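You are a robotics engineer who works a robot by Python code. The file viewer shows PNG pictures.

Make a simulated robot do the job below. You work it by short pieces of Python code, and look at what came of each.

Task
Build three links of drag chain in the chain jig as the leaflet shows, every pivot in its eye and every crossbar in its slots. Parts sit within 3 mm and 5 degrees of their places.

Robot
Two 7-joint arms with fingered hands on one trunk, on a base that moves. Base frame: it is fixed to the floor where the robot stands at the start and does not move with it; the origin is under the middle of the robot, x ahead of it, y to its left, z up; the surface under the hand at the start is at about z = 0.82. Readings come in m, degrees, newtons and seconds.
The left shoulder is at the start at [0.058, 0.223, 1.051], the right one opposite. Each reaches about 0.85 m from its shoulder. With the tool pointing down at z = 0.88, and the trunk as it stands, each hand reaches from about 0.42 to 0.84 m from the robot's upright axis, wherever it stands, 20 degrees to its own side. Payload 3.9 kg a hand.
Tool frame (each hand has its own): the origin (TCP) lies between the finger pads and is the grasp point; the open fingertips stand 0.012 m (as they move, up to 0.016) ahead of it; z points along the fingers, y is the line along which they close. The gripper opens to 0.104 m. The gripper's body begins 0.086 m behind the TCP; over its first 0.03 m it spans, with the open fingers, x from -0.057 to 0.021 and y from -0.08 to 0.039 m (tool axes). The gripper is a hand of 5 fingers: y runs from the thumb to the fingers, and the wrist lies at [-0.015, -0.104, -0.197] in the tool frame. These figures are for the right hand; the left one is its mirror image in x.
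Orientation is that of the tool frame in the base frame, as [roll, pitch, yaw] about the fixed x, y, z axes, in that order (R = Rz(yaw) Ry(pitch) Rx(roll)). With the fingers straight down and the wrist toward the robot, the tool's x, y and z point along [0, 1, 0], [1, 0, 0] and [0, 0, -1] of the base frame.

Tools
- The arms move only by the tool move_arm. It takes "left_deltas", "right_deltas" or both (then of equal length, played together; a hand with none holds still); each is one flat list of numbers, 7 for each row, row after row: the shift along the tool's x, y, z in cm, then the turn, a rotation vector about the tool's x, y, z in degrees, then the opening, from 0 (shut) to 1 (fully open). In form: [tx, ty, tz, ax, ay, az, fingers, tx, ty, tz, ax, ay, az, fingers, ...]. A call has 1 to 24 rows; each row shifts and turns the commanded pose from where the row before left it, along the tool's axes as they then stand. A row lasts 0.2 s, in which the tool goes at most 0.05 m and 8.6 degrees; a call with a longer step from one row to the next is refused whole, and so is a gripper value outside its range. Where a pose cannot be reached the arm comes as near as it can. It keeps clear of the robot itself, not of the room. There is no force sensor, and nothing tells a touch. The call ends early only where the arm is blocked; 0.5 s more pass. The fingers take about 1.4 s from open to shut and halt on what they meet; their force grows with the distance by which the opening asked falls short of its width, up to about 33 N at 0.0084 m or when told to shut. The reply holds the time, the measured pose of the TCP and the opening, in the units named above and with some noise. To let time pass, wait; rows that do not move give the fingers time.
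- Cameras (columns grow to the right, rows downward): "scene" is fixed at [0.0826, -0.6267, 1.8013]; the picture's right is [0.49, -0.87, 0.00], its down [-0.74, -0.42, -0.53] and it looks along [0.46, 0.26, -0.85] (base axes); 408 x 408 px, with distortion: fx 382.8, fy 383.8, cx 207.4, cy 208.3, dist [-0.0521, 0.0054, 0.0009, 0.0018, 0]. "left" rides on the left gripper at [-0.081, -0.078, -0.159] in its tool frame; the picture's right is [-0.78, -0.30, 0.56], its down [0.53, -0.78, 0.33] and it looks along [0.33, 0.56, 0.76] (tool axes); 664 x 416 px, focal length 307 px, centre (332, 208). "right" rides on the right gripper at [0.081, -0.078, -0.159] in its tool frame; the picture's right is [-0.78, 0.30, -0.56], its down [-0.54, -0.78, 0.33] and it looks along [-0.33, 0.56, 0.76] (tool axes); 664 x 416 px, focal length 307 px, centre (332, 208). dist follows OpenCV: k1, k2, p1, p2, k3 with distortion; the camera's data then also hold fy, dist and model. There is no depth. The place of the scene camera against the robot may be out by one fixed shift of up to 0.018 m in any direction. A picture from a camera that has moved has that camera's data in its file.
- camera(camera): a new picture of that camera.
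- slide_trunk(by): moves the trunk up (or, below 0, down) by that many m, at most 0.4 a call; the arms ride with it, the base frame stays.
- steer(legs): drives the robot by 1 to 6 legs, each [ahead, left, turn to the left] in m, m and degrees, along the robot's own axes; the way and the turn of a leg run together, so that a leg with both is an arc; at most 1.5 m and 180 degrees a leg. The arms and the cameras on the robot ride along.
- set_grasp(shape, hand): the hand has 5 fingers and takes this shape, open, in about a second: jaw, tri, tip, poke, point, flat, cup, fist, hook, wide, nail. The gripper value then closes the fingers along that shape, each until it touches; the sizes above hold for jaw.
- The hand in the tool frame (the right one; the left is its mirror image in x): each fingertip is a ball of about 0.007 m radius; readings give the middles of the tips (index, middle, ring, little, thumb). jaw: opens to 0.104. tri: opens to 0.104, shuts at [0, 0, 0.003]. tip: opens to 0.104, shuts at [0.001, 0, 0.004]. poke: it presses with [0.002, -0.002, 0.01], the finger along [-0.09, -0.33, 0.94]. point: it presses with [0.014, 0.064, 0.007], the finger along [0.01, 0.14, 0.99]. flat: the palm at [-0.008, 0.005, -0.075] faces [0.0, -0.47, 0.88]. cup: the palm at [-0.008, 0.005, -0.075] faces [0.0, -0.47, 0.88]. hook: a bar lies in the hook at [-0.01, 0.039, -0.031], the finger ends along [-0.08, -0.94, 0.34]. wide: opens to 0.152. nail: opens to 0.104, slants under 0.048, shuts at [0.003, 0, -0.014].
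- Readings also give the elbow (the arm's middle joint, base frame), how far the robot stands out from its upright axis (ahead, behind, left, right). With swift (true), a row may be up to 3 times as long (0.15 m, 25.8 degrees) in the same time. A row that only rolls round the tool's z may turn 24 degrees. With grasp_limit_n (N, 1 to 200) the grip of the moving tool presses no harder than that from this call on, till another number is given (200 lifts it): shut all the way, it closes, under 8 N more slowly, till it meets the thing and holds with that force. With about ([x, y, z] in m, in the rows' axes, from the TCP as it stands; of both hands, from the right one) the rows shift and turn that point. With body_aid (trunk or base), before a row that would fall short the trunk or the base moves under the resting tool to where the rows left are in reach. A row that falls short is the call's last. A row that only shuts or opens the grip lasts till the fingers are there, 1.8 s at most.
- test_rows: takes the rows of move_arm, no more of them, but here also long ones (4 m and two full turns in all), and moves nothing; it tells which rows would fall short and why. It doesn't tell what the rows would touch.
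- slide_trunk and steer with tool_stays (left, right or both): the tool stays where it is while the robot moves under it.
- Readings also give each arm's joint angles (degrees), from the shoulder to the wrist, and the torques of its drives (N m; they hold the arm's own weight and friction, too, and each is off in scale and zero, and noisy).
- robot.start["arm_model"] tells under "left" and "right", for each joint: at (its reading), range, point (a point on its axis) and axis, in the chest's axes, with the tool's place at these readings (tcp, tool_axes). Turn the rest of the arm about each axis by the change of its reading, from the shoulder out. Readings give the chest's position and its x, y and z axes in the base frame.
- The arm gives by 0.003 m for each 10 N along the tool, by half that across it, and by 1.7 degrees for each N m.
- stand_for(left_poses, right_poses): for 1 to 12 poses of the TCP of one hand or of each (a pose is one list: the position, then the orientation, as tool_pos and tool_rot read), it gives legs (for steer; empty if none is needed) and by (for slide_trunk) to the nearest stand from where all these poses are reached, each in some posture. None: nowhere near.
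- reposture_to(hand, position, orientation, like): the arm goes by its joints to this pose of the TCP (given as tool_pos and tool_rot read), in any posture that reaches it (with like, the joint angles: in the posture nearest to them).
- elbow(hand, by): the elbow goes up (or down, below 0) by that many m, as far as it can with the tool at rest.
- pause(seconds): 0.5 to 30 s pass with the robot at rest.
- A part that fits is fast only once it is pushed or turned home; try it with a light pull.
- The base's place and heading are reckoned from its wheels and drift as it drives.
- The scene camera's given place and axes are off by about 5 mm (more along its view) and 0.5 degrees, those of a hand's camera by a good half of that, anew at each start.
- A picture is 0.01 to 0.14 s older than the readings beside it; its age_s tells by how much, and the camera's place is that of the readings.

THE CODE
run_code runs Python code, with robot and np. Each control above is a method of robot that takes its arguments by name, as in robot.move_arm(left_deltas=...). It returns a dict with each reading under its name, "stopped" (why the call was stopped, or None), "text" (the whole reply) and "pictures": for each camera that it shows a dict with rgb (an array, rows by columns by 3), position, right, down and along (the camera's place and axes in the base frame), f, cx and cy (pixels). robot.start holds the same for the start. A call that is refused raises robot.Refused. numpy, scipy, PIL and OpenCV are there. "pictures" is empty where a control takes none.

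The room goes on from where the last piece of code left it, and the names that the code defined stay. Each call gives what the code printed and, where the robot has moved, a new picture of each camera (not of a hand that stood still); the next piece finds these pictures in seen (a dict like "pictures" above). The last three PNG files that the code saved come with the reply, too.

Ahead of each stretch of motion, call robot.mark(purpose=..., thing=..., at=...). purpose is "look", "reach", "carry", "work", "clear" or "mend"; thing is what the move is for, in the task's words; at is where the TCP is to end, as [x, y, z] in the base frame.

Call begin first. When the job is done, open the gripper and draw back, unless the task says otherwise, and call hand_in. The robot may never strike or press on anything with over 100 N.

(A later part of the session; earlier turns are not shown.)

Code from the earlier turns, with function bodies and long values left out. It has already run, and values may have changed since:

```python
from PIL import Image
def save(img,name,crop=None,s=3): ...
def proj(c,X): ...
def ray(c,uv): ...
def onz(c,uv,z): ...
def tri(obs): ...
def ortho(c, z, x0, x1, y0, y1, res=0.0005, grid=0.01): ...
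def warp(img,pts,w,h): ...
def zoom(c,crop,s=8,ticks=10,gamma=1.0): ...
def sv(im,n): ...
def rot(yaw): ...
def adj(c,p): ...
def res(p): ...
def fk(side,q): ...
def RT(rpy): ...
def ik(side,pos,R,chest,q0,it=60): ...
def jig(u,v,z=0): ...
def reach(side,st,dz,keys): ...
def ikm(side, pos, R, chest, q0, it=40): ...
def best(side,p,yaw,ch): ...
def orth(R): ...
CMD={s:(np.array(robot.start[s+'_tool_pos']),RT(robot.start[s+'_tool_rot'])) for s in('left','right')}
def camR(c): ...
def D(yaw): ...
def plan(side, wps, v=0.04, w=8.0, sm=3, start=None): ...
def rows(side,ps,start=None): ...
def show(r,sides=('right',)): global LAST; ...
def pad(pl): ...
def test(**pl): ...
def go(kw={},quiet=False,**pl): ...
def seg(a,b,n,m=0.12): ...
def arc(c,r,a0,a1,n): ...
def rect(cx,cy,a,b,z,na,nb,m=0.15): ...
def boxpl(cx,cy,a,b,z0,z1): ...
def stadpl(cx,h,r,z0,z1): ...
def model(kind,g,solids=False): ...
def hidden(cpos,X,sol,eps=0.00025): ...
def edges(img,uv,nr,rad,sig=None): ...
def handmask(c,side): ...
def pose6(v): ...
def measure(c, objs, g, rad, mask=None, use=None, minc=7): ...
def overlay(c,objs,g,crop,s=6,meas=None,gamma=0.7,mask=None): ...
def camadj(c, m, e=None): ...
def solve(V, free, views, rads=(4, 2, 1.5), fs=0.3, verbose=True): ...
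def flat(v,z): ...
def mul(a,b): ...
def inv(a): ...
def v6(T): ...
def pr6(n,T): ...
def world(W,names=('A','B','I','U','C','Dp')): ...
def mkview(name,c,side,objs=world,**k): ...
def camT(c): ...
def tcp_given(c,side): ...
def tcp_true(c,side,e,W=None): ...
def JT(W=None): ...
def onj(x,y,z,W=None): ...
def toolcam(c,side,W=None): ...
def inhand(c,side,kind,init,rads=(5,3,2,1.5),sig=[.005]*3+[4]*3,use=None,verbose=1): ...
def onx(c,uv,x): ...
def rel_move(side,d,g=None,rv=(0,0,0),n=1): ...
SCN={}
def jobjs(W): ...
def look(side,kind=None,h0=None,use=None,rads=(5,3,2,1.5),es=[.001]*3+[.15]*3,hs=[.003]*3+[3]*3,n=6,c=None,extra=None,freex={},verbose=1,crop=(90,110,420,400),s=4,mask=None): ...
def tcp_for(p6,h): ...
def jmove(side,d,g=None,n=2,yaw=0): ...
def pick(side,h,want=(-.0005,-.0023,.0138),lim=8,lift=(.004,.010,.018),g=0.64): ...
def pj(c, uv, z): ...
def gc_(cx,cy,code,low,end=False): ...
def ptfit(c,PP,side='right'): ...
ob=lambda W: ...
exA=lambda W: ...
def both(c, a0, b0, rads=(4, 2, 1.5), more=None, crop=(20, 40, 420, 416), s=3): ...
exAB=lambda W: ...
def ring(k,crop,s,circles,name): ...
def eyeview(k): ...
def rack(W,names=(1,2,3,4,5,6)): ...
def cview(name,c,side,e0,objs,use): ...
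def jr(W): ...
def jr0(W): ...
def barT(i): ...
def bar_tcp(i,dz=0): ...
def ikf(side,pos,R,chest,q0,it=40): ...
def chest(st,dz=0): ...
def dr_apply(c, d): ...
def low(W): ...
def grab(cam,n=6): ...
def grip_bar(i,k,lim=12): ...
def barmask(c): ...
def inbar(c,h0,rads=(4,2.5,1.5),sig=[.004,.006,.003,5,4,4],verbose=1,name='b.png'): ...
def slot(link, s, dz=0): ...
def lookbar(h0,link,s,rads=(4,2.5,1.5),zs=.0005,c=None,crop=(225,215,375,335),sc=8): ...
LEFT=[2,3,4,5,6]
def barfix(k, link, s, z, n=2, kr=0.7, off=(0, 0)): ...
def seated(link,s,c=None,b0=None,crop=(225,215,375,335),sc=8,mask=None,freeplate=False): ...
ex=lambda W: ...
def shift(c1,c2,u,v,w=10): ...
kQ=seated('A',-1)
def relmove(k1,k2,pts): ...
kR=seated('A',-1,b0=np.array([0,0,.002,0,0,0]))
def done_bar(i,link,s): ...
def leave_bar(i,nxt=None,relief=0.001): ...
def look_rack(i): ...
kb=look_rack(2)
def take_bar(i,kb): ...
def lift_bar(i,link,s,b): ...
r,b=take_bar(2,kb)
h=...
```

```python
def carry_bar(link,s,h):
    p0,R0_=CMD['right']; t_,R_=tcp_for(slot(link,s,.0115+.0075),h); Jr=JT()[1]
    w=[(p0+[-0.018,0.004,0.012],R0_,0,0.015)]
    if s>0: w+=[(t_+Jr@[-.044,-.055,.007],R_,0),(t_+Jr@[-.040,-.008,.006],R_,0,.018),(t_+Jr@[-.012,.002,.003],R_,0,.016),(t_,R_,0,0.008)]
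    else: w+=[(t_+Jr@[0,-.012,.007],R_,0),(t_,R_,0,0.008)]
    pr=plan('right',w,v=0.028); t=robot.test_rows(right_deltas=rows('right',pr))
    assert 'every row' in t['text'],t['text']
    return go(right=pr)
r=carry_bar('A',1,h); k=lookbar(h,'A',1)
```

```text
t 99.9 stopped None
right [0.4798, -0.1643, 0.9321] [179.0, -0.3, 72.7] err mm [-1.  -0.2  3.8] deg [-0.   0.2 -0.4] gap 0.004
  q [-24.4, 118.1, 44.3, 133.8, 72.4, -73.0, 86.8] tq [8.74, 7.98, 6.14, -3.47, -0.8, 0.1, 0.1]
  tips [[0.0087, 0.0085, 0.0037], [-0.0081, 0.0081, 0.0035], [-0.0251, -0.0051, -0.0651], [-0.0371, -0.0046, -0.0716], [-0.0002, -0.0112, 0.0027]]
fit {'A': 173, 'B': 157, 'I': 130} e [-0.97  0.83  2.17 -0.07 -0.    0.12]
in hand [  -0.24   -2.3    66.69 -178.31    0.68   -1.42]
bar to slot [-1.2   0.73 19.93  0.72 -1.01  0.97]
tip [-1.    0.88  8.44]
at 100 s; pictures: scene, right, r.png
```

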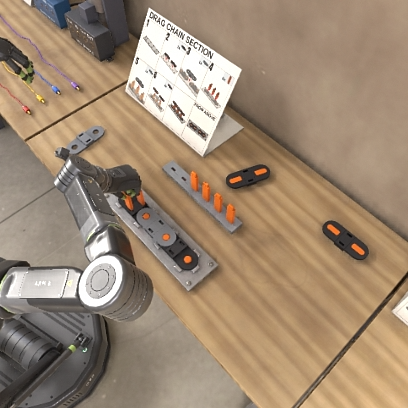

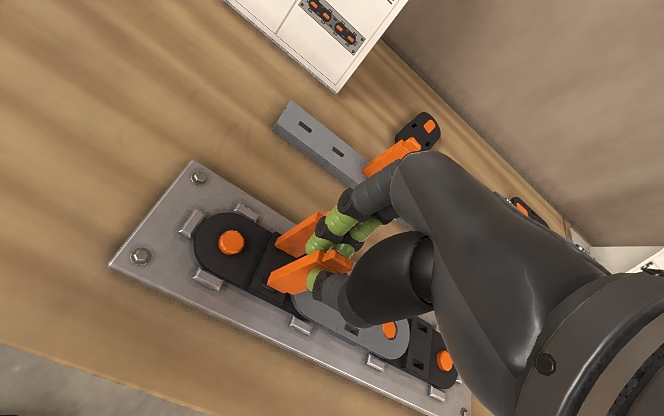

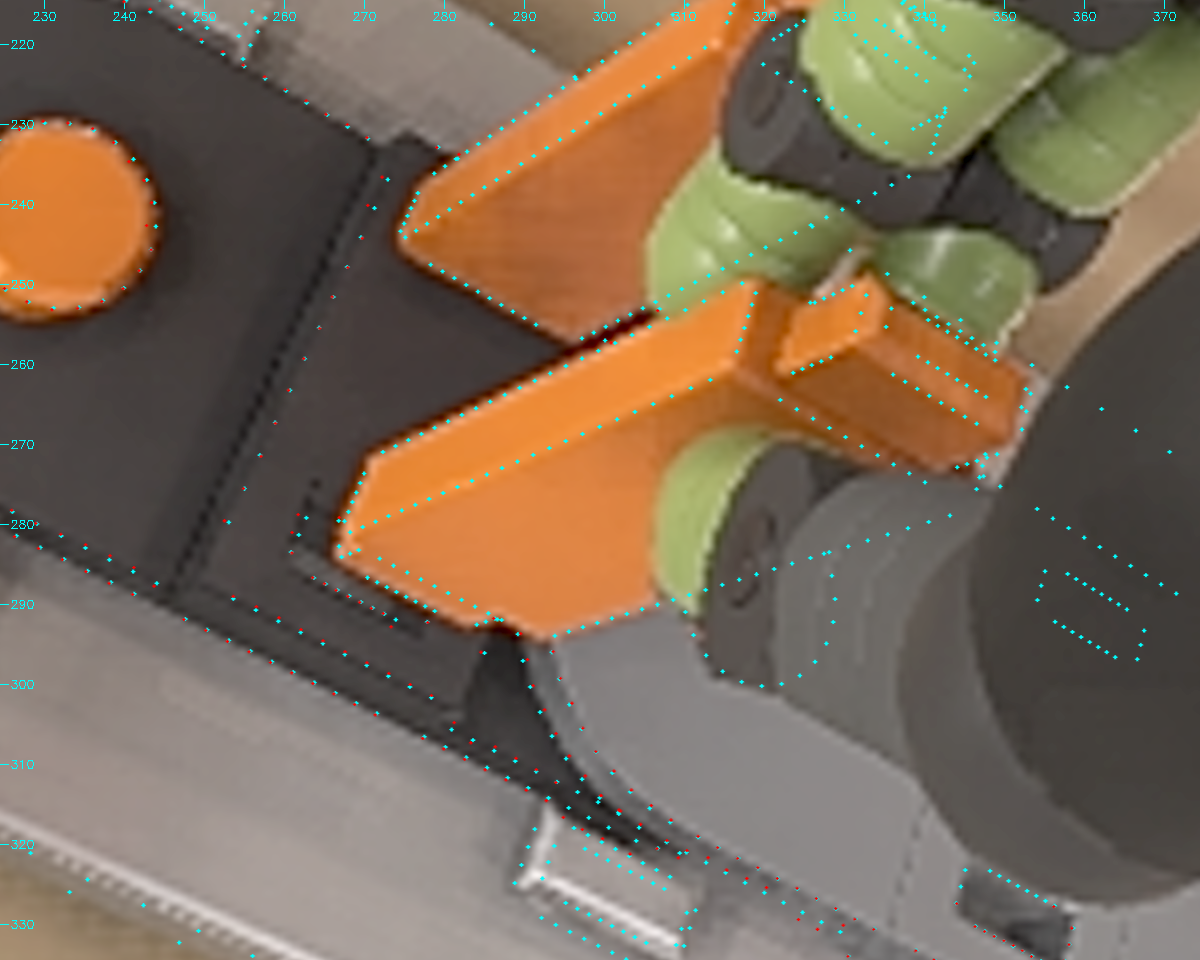

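```python
def mouth(k,link,s):
    r=go(right=barfix(k,link,s,.0022),quiet=True); return lookbar(k['H'],link,s)
def feed(k,link,s,i):
    a=barfix(k,link,s,max(.0012,k['tip'][2]-.0015),n=1,kr=0.5); p,R=a[-1][:2]; z0=max(.0012,k['tip'][2]-.0015)
    a+=[(p-[0,0,(z0+.0038)*f],R,0) for f in(1/3,2/3,1)]
    robot.mark(purpose='work',thing='crossbar %d'%i,at=(mul(JT(),pose6(slot(link,s)))[0]+[0,0,.065]).tolist())
    r=go(right=a); return lookbar(k['H'],link,s)
k=mouth(k,'A',1)
if abs(k['tip'][:2]).max()<.0013 and k['tip'][2]>.001: k=feed(k,'A',1,2)
```

```text
fit {'A': 169, 'B': 146, 'I': 129} e [-1.58  1.18  2.23 -0.04 -0.03  0.15]
in hand [  -0.22   -2.34   66.58 -178.34    0.58   -1.84]
bar to slot [ 0.6   0.23 13.46  0.32 -0.34  0.74]
tip [0.67 0.29 1.97]
t 102.0 stopped None
right [0.4801, -0.1646, 0.9184] [178.3, 0.5, 72.1] err mm [-0.9 -0.1  1.6] deg [-0.2 -0.1  0.2] gap 0.004
  q [-26.1, 119.4, 43.4, 134.7, 69.4, -72.9, 90.2] tq [8.91, 6.98, 6.02, -2.56, -0.82, 0.0, 0.1]
  tips [[0.0087, 0.0085, 0.0037], [-0.0081, 0.0081, 0.0035], [-0.0251, -0.0051, -0.0651], [-0.0371, -0.0046, -0.0716], [-0.0002, -0.0112, 0.0027]]
fit {'A': 170, 'B': 136, 'I': 127} e [-0.55  1.26  2.28 -0.08  0.02  0.11]
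in hand [  -0.21   -2.37   66.46 -178.34    0.56   -2.04]
bar to slot [-0.77 -0.05  8.57  0.07 -0.09  0.94]
tip [-0.75 -0.03 -2.92]
at 102 s; pictures: scene, right, r.png
```

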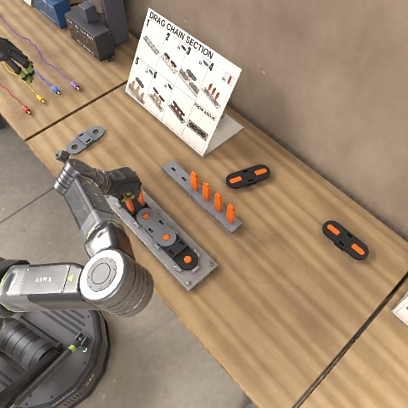

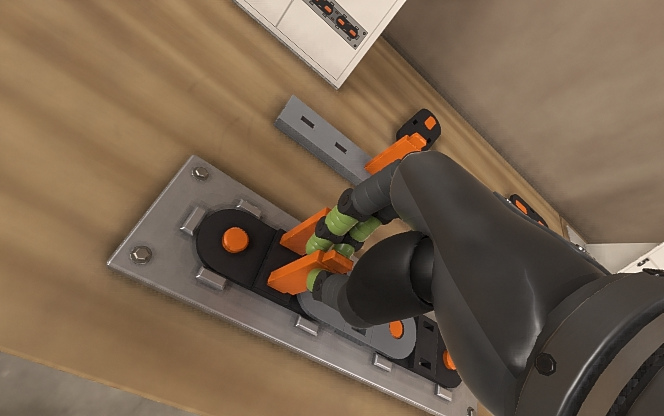

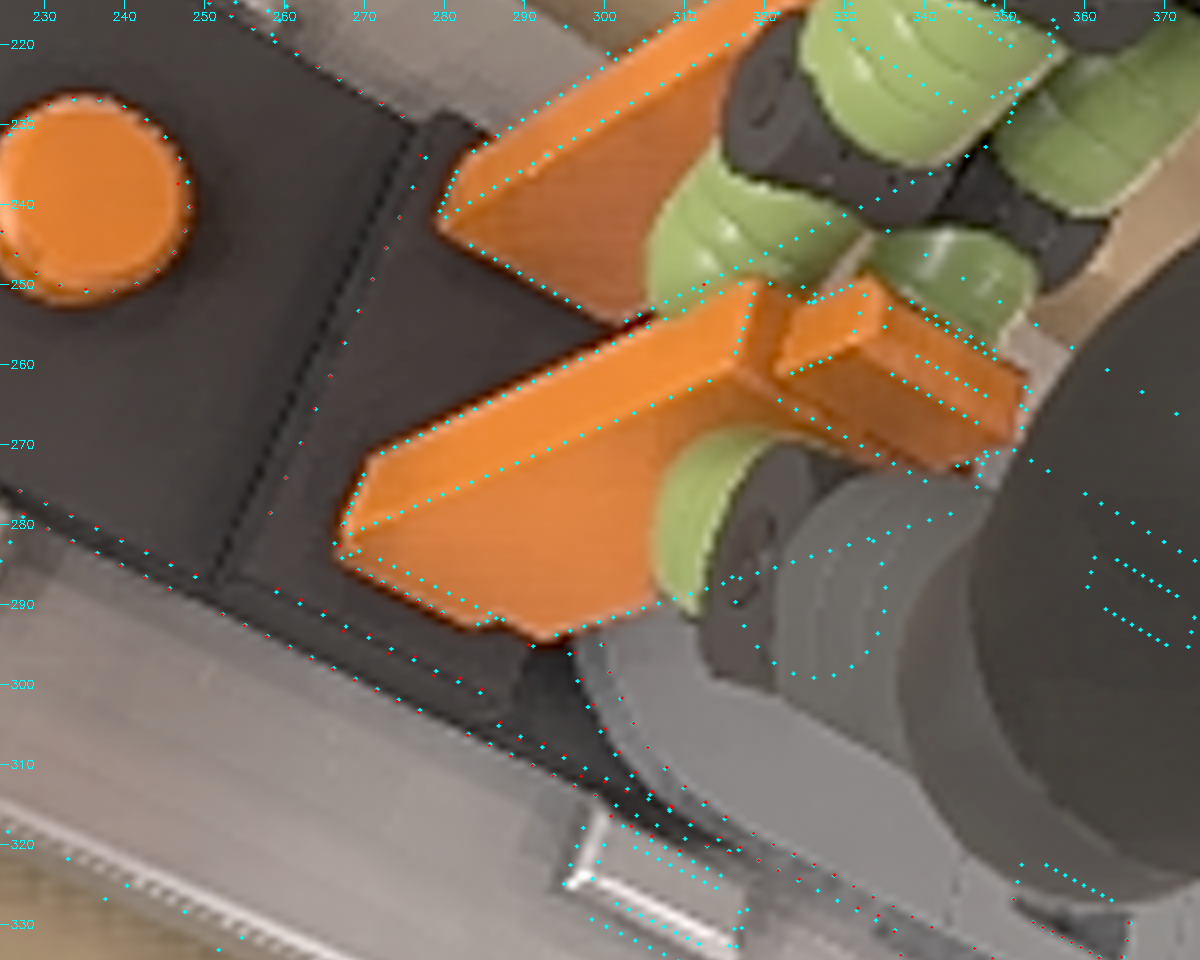

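```python
def home(k,link,s):
    d=-(k['rel'][0][2]+.0035); r=go(right=jmove('right',[-.4*k['tip'][0],-.4*k['tip'][1],d],n=5)); return seated(link,s)
def leave_bar(i,nxt=None,relief=0.002,g=0.135):
    p,R=CMD['right']
    robot.mark(purpose='clear',thing='crossbar %d'%i,at=(p+[0,0,.042]).tolist())
    a=[(p+[0,0,relief],R,0),(p+[0,0,relief],R,g)]+[(p+[0,0,z],R,g) for z in(.007,.018,.032)]
    if nxt is None: return go(right=a+[(p+[0,0,.048],R,0.2)])
    r=go(right=a,quiet=True)
    t_,R_=bar_tcp(nxt); robot.mark(purpose='reach',thing='crossbar %d'%nxt,at=t_.tolist())
    pr=plan('right',[(p+[0.002,0,.052],R,0.18,0.02),(t_+[0,0,0.056],R_,0.24),(t_+[0,0,0.008],R_,0.24,0.014)],v=0.035,sm=2)
    return go(right=pr)
k=home(k,'A',1)
if k['W']['x'][2]<.0005:
    done_bar(2,'A',1); sv(np.array(Image.open('r.png')),'seat.png'); r=leave_bar(2,3); kb=look_rack(3)
```

```text
t 103.2 stopped None
right [0.4811, -0.1634, 0.9096] [178.3, 0.5, 72.1] err mm [0.2 1.4 4.1] deg [-0.1 -0.1 -0.1] gap 0.004
  q [-27.6, 119.8, 42.6, 135.2, 67.1, -72.2, 91.8] tq [7.75, 7.47, 5.38, -2.48, -0.34, 0.15, 0.13]
  tips [[0.0087, 0.0085, 0.0037], [-0.0081, 0.0081, 0.0035], [-0.0251, -0.0051, -0.0651], [-0.0371, -0.0046, -0.0716], [-0.0002, -0.0112, 0.0027]]
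bar to slot [ 0.07 -0.03 -0.49 -0.45  0.76 -0.18]
in hand [  -0.31   -2.67   65.01 -178.66   -0.32   -0.92]
tcp [ 481.16 -164.27  907.09  178.21    0.41   72.26]
t 108.4 stopped None
right [0.6398, -0.2824, 0.9037] [179.9, 0.3, 72.3] err mm [-2.5 -0.5  0.2] deg [-0.3 -0.  -0.4] gap 0.023
  q [-40.4, 124.9, 42.3, 92.7, 79.8, -52.5, 57.5] tq [13.93, 7.74, 7.13, -3.26, -0.56, 0.42, 0.11]
  tips [[0.0088, 0.019, 0.0036], [-0.0075, 0.0188, 0.0045], [-0.0249, -0.0072, -0.0564], [-0.0374, -0.0087, -0.0622], [0.0005, -0.0199, 0.0036]]
None {'K': (94, 0.18), 'X3': (90, 0.13), 'X4': (10, 0.53), 'X5': (9, 0.56), 'X6': (40, 0.14)}
e [-1.83 -0.77  0.56 -0.1   0.01  0.23] +- [0.33 0.28 0.24 0.06 0.08 0.04]
tcp [ 641.61 -281.73  902.28 -179.99    0.28   72.42]
bar in tool [   0.38    0.75   71.75 -180.      0.38    0.38]
at 108 s; pictures: scene, right, seat.png, r.png
```

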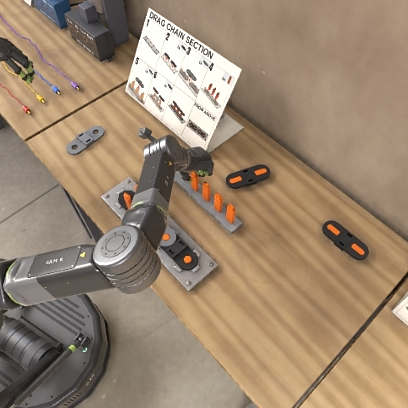

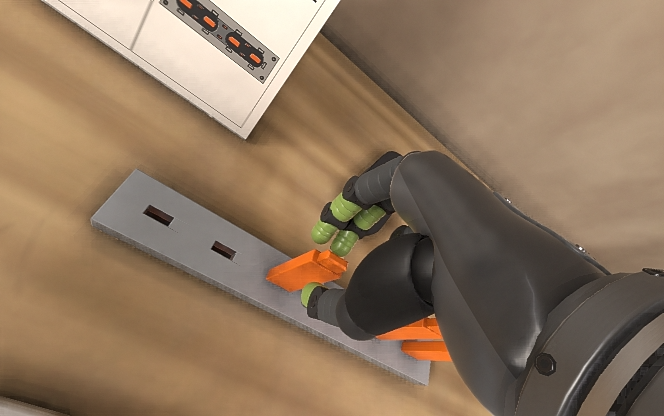

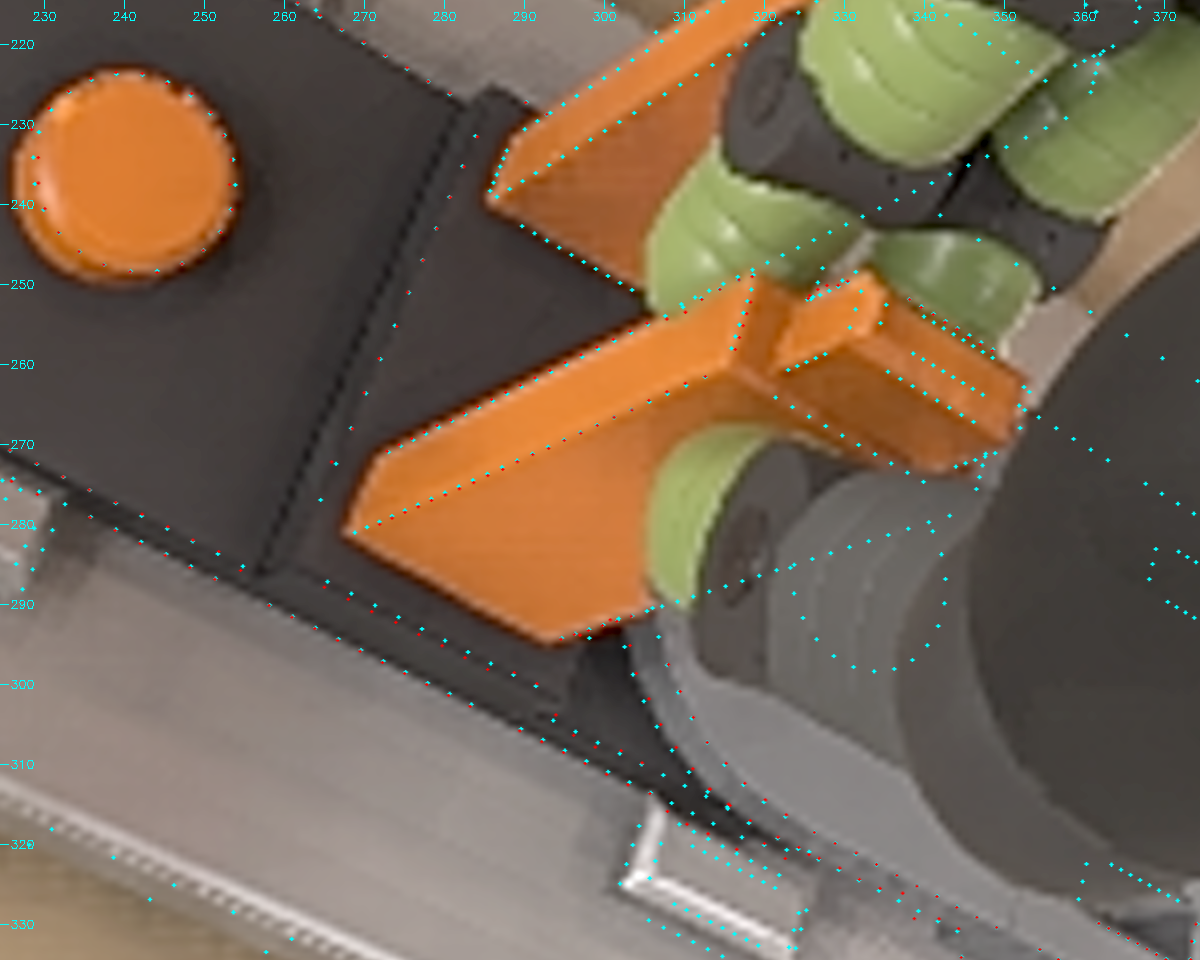

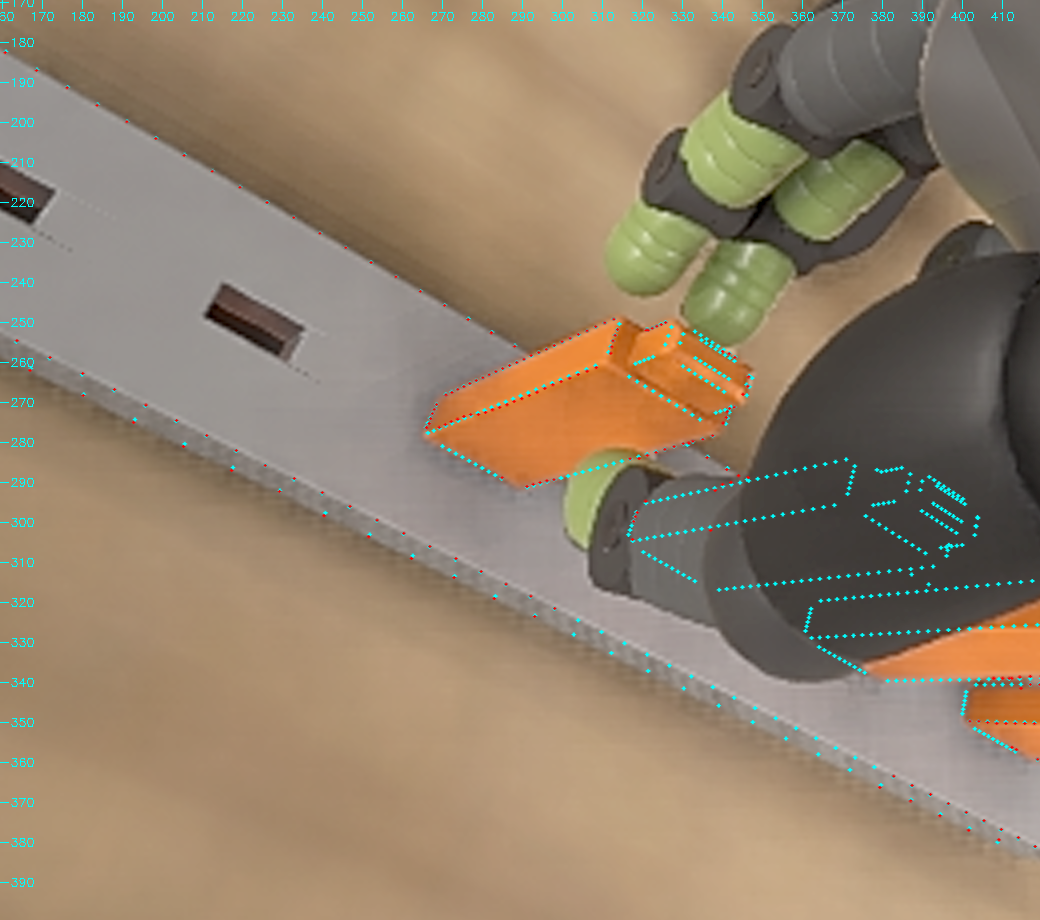

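```python
r,b=take_bar(3,kb)
assert 0.002<r['right_finger_gap']<0.009
h=lift_bar(3,'I',-1,b)
r=carry_bar('I',-1,h); k=lookbar(h,'I',-1)
```

```text
t 110.3 stopped None
right [0.6417, -0.282, 0.8986] [-179.8, -0.5, 72.3] err mm [-0.9 -0.9  1.6] deg [ 0.5  0.  -0.4] gap 0.0042
  q [-41.1, 124.8, 42.3, 92.5, 79.8, -51.5, 57.8] tq [14.09, 7.07, 7.21, -2.83, -0.54, 0.38, 0.09]
  tips [[0.0093, 0.009, 0.0045], [-0.0086, 0.0074, 0.0034], [-0.0253, -0.007, -0.0581], [-0.0359, -0.0074, -0.0648], [0.0002, -0.0114, 0.003]]
bar in tool (rack) [ -1.96  -0.43  65.99 179.84  -0.44   0.37]
t 111.8 stopped None
right [0.6423, -0.2787, 0.9257] [-179.8, -0.5, 72.3] err mm [-1.   2.1  1.2] deg [-0.   0.1 -0.1] gap 0.0033
  q [-38.3, 125.2, 43.1, 91.7, 82.9, -54.3, 55.1] tq [14.32, 7.31, 7.07, -3.08, -0.44, 0.37, 0.03]
  tips [[0.009, 0.0079, 0.0037], [-0.0086, 0.0074, 0.0034], [-0.0251, -0.0058, -0.065], [-0.0371, -0.0043, -0.0703], [0.0002, -0.0114, 0.003]]
None {'H': (89, 0.16)}
H [ -2.48  -2.13  65.91 181.76  -0.48   0.31] +- [0.24 0.23 0.58 0.18 0.18 0.64]
t 114.1 stopped None
right [0.4898, -0.2601, 0.9288] [178.0, -0.1, 72.6] err mm [-0.5 -0.3  1.3] deg [-0.4 -0.1 -0.2] gap 0.0033
  q [-16.7, 100.4, 37.8, 127.5, 69.3, -74.3, 64.7] tq [7.42, 10.44, 6.74, -2.1, -0.73, 0.27, 0.13]
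  tips [[0.009, 0.0079, 0.0037], [-0.0086, 0.0074, 0.0034], [-0.0262, -0.005, -0.0645], [-0.0371, -0.0043, -0.0703], [-0.0006, -0.0109, 0.0027]]
fit {'A': 156, 'B': 197, 'I': 238} e [-0.75 -0.32  1.4  -0.05  0.05  0.06]
in hand [  -2.66   -2.59   65.86 -178.54   -0.92    0.43]
bar to slot [-1.66 -0.09 18.65 -0.29  0.81 -0.16]
tip [-1.82 -0.15  7.16]
at 114 s; pictures: scene, right, b.png, r.png
```

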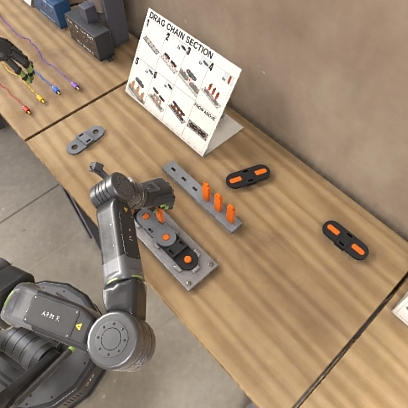

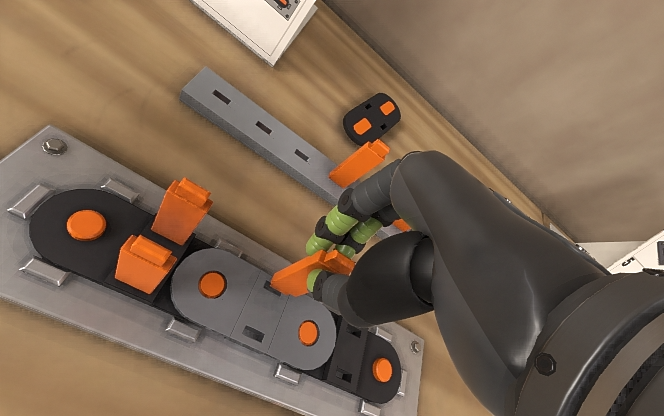

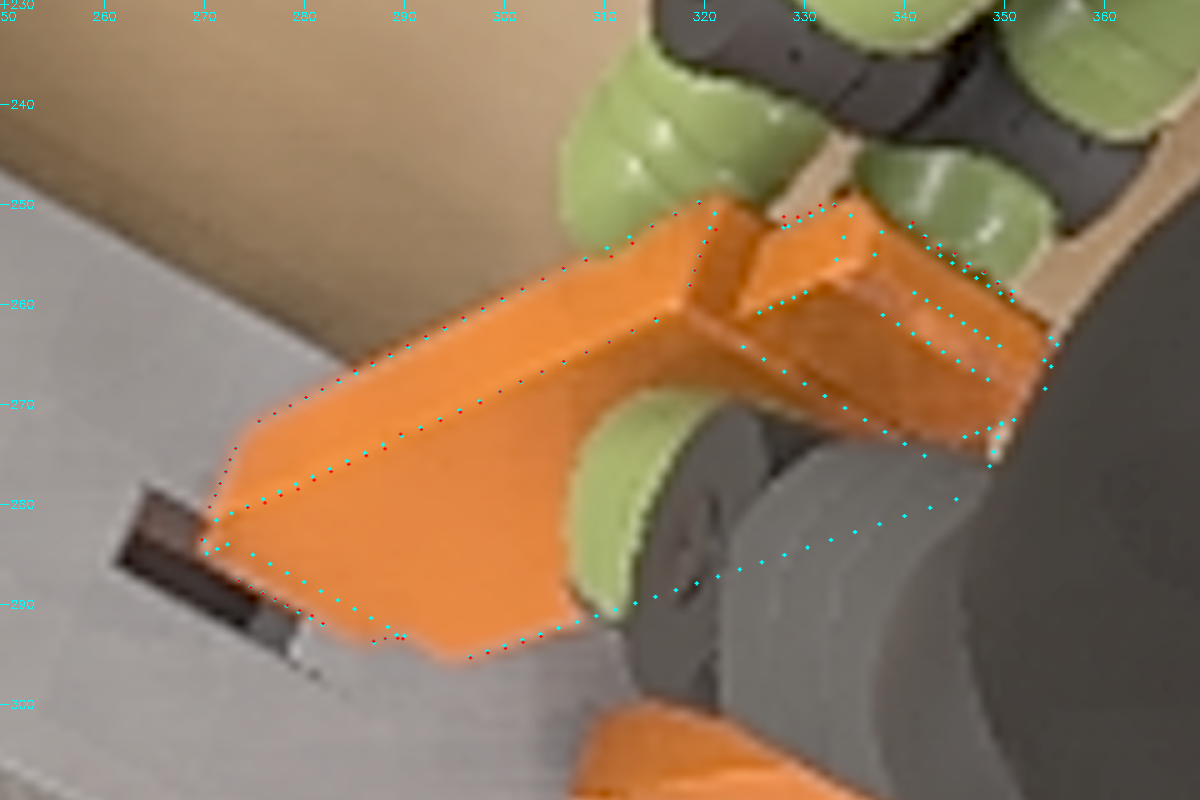

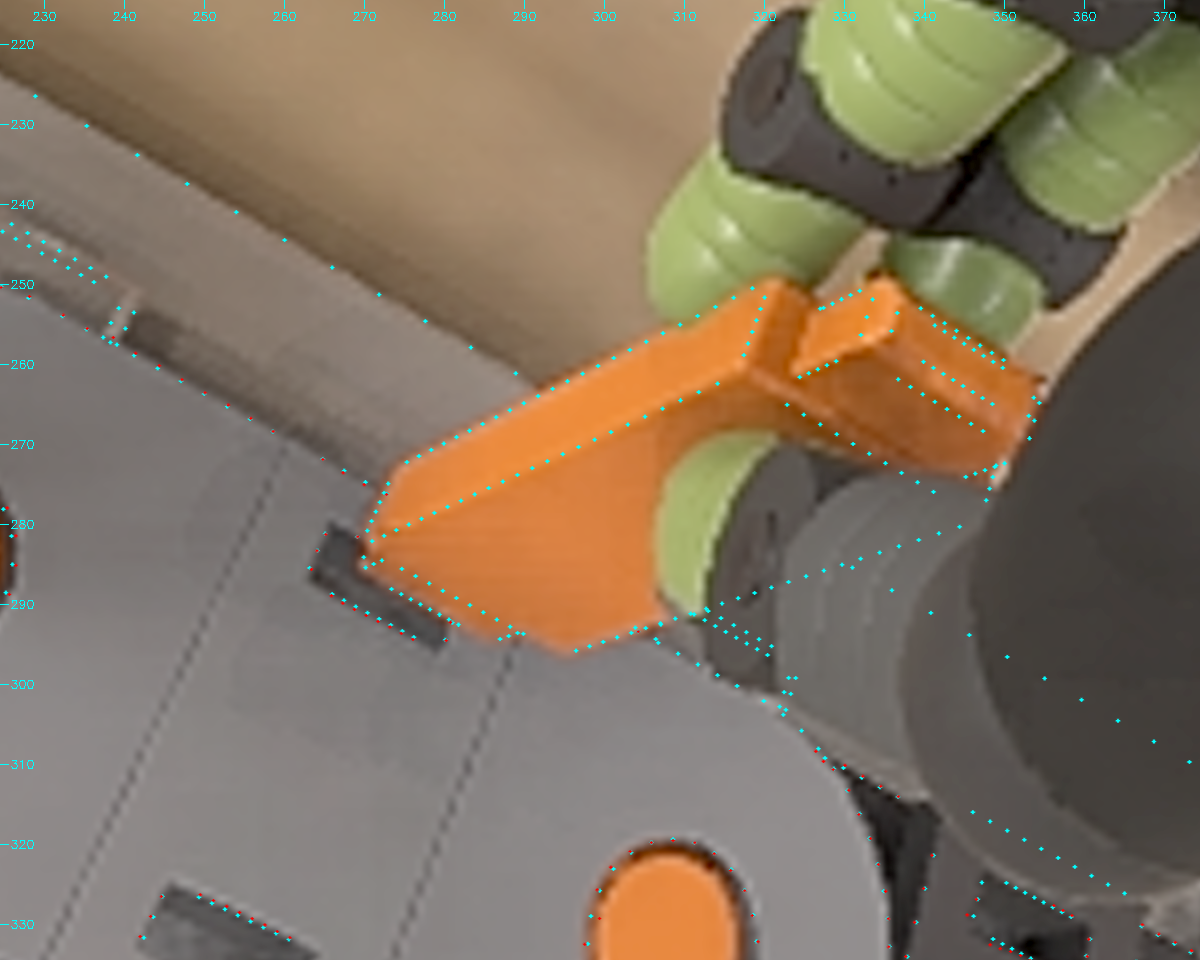

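```python
def feed(k,link,s,i):
    z0=max(.0012,k['tip'][2]-.0015); a=barfix(k,link,s,z0,n=1,kr=0.4,off=0.35*k['tip'][:2]); p,R=a[-1][:2]
    a+=[(p-[0,0,(z0+.0038)*f],R,0) for f in(1/3,2/3,1)]
    robot.mark(purpose='work',thing='crossbar %d'%i,at=(mul(JT(),pose6(slot(link,s)))[0]+[0,0,.065]).tolist())
    r=go(right=a); return lookbar(k['H'],link,s)
def insert(k,link,s,i):
    k=mouth(k,link,s)
    if abs(k['tip'][:2]).max()>.0013 or k['tip'][2]<.001: print('NOT LINED UP'); return k,False
    h0=k['H']; k=feed(k,link,s,i)
    if k['tip'][2]>-.0022 or abs(k['H'][:3]-h0[:3]).max()>.0012: print('NOT IN'); return k,False
    k=home(k,link,s); ok=k['W']['x'][2]<.0005
    if ok: done_bar(i,link,s); sv(np.array(Image.open('r.png')),'seat.png')
    return k,ok
k,ok=insert(k,'I',-1,3)
if ok: r=leave_bar(3,4); kb=look_rack(4)
```

```text
fit {'A': 155, 'B': 186, 'I': 230} e [-0.49  0.96  1.29 -0.11  0.05  0.12]
in hand [  -2.63   -2.63   65.82 -178.54   -0.87    0.43]
bar to slot [-0.34  0.56 13.16 -0.06 -0.06  0.06]
tip [-0.33  0.55  1.67]
t 116.0 stopped None
right [0.4901, -0.2593, 0.919] [178.4, -0.9, 72.8] err mm [-0.6  1.1  2.9] deg [-0.  -0.1 -0.2] gap 0.0033
  q [-17.6, 99.8, 36.9, 127.4, 68.4, -72.7, 65.0] tq [8.1, 10.67, 6.52, -1.75, -0.7, 0.23, 0.05]
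  tips [[0.009, 0.0079, 0.0037], [-0.0086, 0.0074, 0.0034], [-0.0262, -0.005, -0.0645], [-0.0371, -0.0043, -0.0703], [-0.0006, -0.0109, 0.0027]]
fit {'A': 156, 'B': 188, 'I': 226} e [-1.25  0.6   1.58 -0.09  0.02  0.12]
in hand [  -2.63   -2.59   65.79 -178.59   -0.89    0.48]
bar to slot [ 0.33 -0.64  8.93 -0.09  0.01 -0.03]
tip [ 0.33 -0.66 -2.56]
t 117.3 stopped None
right [0.49, -0.2592, 0.9073] [178.3, -0.9, 72.9] err mm [-1.3  1.1  2.4] deg [-0.  -0.2 -0. ] gap 0.0033
  q [-18.7, 99.3, 35.9, 128.0, 66.3, -71.5, 65.9] tq [5.83, 10.83, 5.75, -1.8, -0.29, 0.36, 0.1]
  tips [[0.009, 0.0079, 0.0037], [-0.0086, 0.0074, 0.0034], [-0.0262, -0.005, -0.0645], [-0.0371, -0.0043, -0.0703], [-0.0006, -0.0109, 0.0027]]
bar to slot [ 0.01 -0.02 -0.11 -0.16  0.26  0.35]
in hand [  -2.62   -3.08   63.34 -178.48   -1.19    0.15]
tcp [ 491.29 -260.48  905.85  178.32   -0.92   73.02]
t 121.9 stopped None
right [0.6271, -0.3296, 0.9028] [-179.9, 0.1, 72.5] err mm [-0.3  0.4 -0.7] deg [-0.1  0.1 -0.2] gap 0.0219
  q [-38.0, 118.6, 41.0, 91.5, 81.1, -52.2, 49.2] tq [12.97, 8.2, 7.23, -2.75, -0.49, 0.53, 0.11]
  tips [[0.0093, 0.0194, 0.0039], [-0.0084, 0.0189, 0.0042], [-0.0254, -0.0085, -0.0557], [-0.0356, -0.008, -0.0622], [0.0002, -0.0195, 0.0033]]
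None {'K': (100, 0.18), 'X4': (88, 0.2), 'X5': (6, 1.4), 'X6': (11, 0.13)}
e [-2.07 -0.4   0.68 -0.04  0.15  0.15] +- [0.34 0.31 0.26 0.07 0.08 0.04]
tcp [ 627.29 -328.79  901.8  -179.93    0.23   72.64]
bar in tool [ -0.81   0.54  71.27 179.84   0.26   1.27]
at 122 s; pictures: scene, right, seat.png, r.png
```

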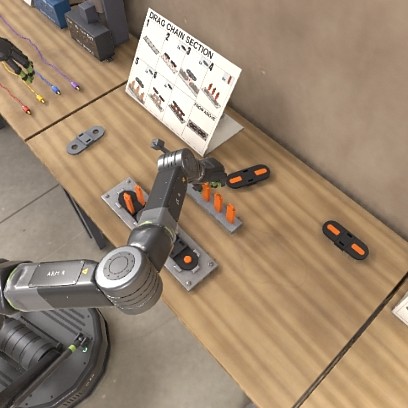

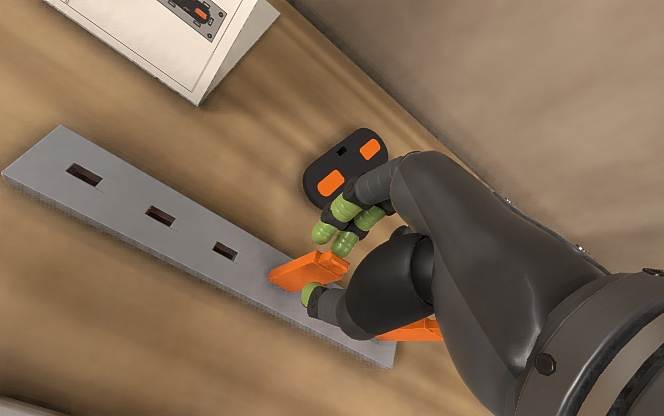

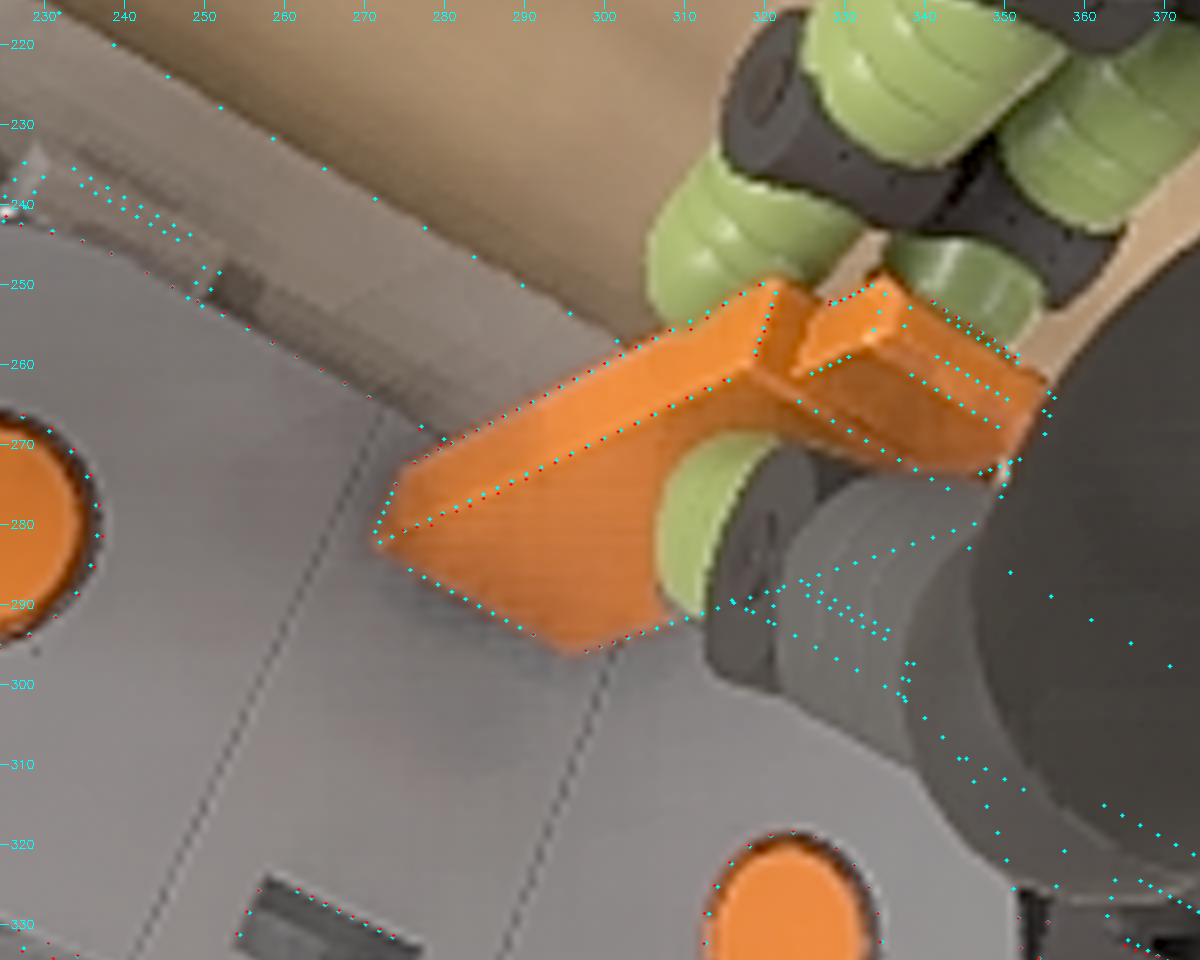

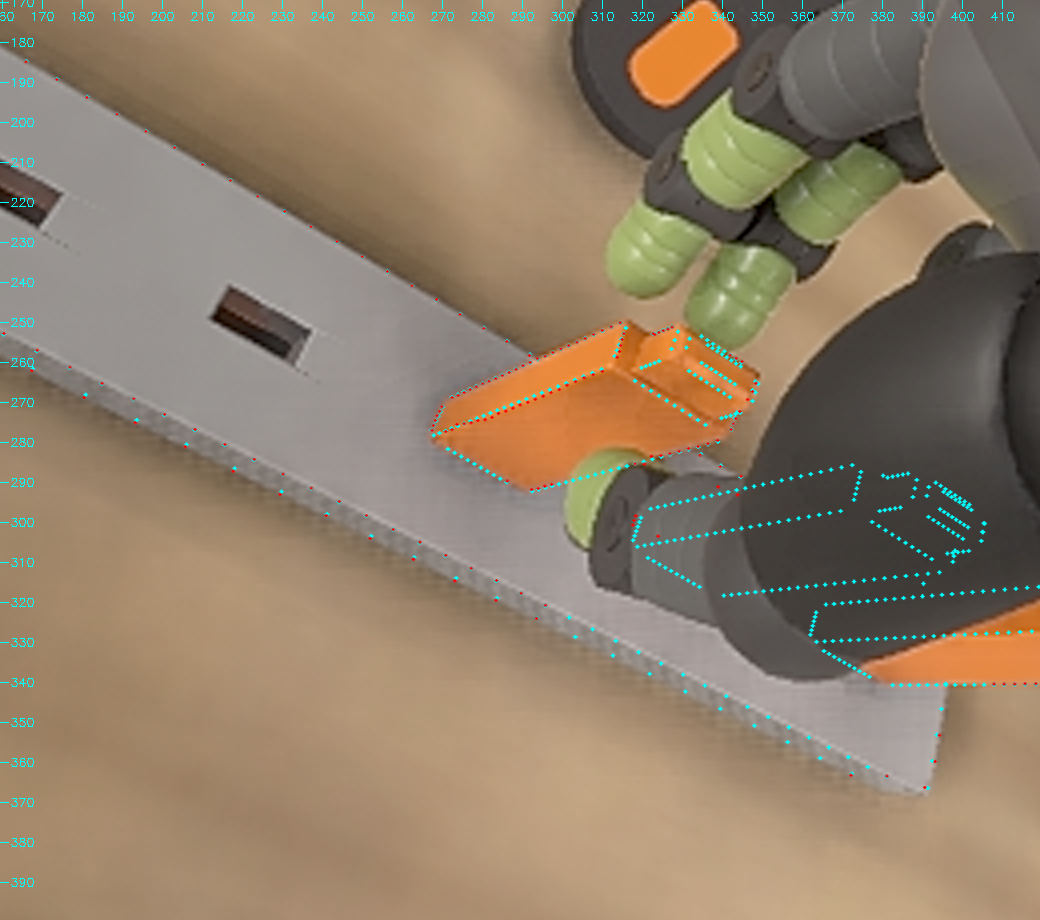

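```python
r,b=take_bar(4,kb)
assert 0.002<r['right_finger_gap']<0.009
h=lift_bar(4,'I',1,b)
r=carry_bar('I',1,h); k=lookbar(h,'I',1)
```

```text
t 123.6 stopped None
right [0.6271, -0.331, 0.899] [-179.9, 0.1, 72.5] err mm [-0.6 -1.7  2. ] deg [-0.1  0.1 -0.2] gap 0.0033
  q [-38.5, 118.6, 40.8, 91.3, 80.8, -51.6, 49.4] tq [12.95, 8.48, 7.4, -2.58, -0.47, 0.5, 0.1]
  tips [[0.0085, 0.0075, 0.0038], [-0.009, 0.0077, 0.0047], [-0.0246, -0.0068, -0.0581], [-0.0356, -0.0081, -0.0639], [-0.0003, -0.0116, 0.0031]]
bar in tool (rack) [ -0.07  -0.65  66.1  179.82   0.14   1.25]
t 125.1 stopped None
right [0.6271, -0.3301, 0.9264] [-179.9, 0.1, 72.5] err mm [-1.1 -0.1  1.8] deg [ 0.   0.  -0.1] gap 0.0032
  q [-35.7, 119.1, 41.7, 90.2, 83.8, -54.5, 46.6] tq [12.5, 9.54, 7.55, -3.28, -0.36, 0.47, 0.02]
  tips [[0.0079, 0.0082, 0.0041], [-0.0091, 0.0065, 0.0041], [-0.0249, -0.0054, -0.065], [-0.0374, -0.0043, -0.071], [-0.0003, -0.0116, 0.0031]]
None {'H': (91, 0.14)}
H [  0.2   -2.47  66.03 180.92   0.01   0.04] +- [0.23 0.23 0.57 0.18 0.21 0.67]
t 128.2 stopped None
right [0.4522, -0.2507, 0.9289] [179.0, 0.0, 72.4] err mm [-2.5  0.1  1.3] deg [-0.  -0.1 -0.1] gap 0.0024
  q [-11.8, 94.9, 37.5, 134.2, 70.0, -81.6, 65.3] tq [6.16, 11.65, 6.4, -2.05, -0.56, 0.4, 0.07]
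  tips [[0.0079, 0.0082, 0.0041], [-0.0092, 0.008, 0.0041], [-0.0249, -0.0036, -0.0651], [-0.0377, -0.006, -0.0704], [-0.0003, -0.0116, 0.0031]]
fit {'A': 157, 'B': 117, 'I': 171} e [-1.91  0.94  1.96 -0.12  0.02  0.12]
in hand [   0.29   -2.52   65.96 -179.13    0.2    -0.52]
bar to slot [-1.04  1.49 20.01 -0.05 -0.25  0.58]
tip [-0.99  1.48  8.51]
at 128 s; pictures: scene, right, b.png, r.png
```

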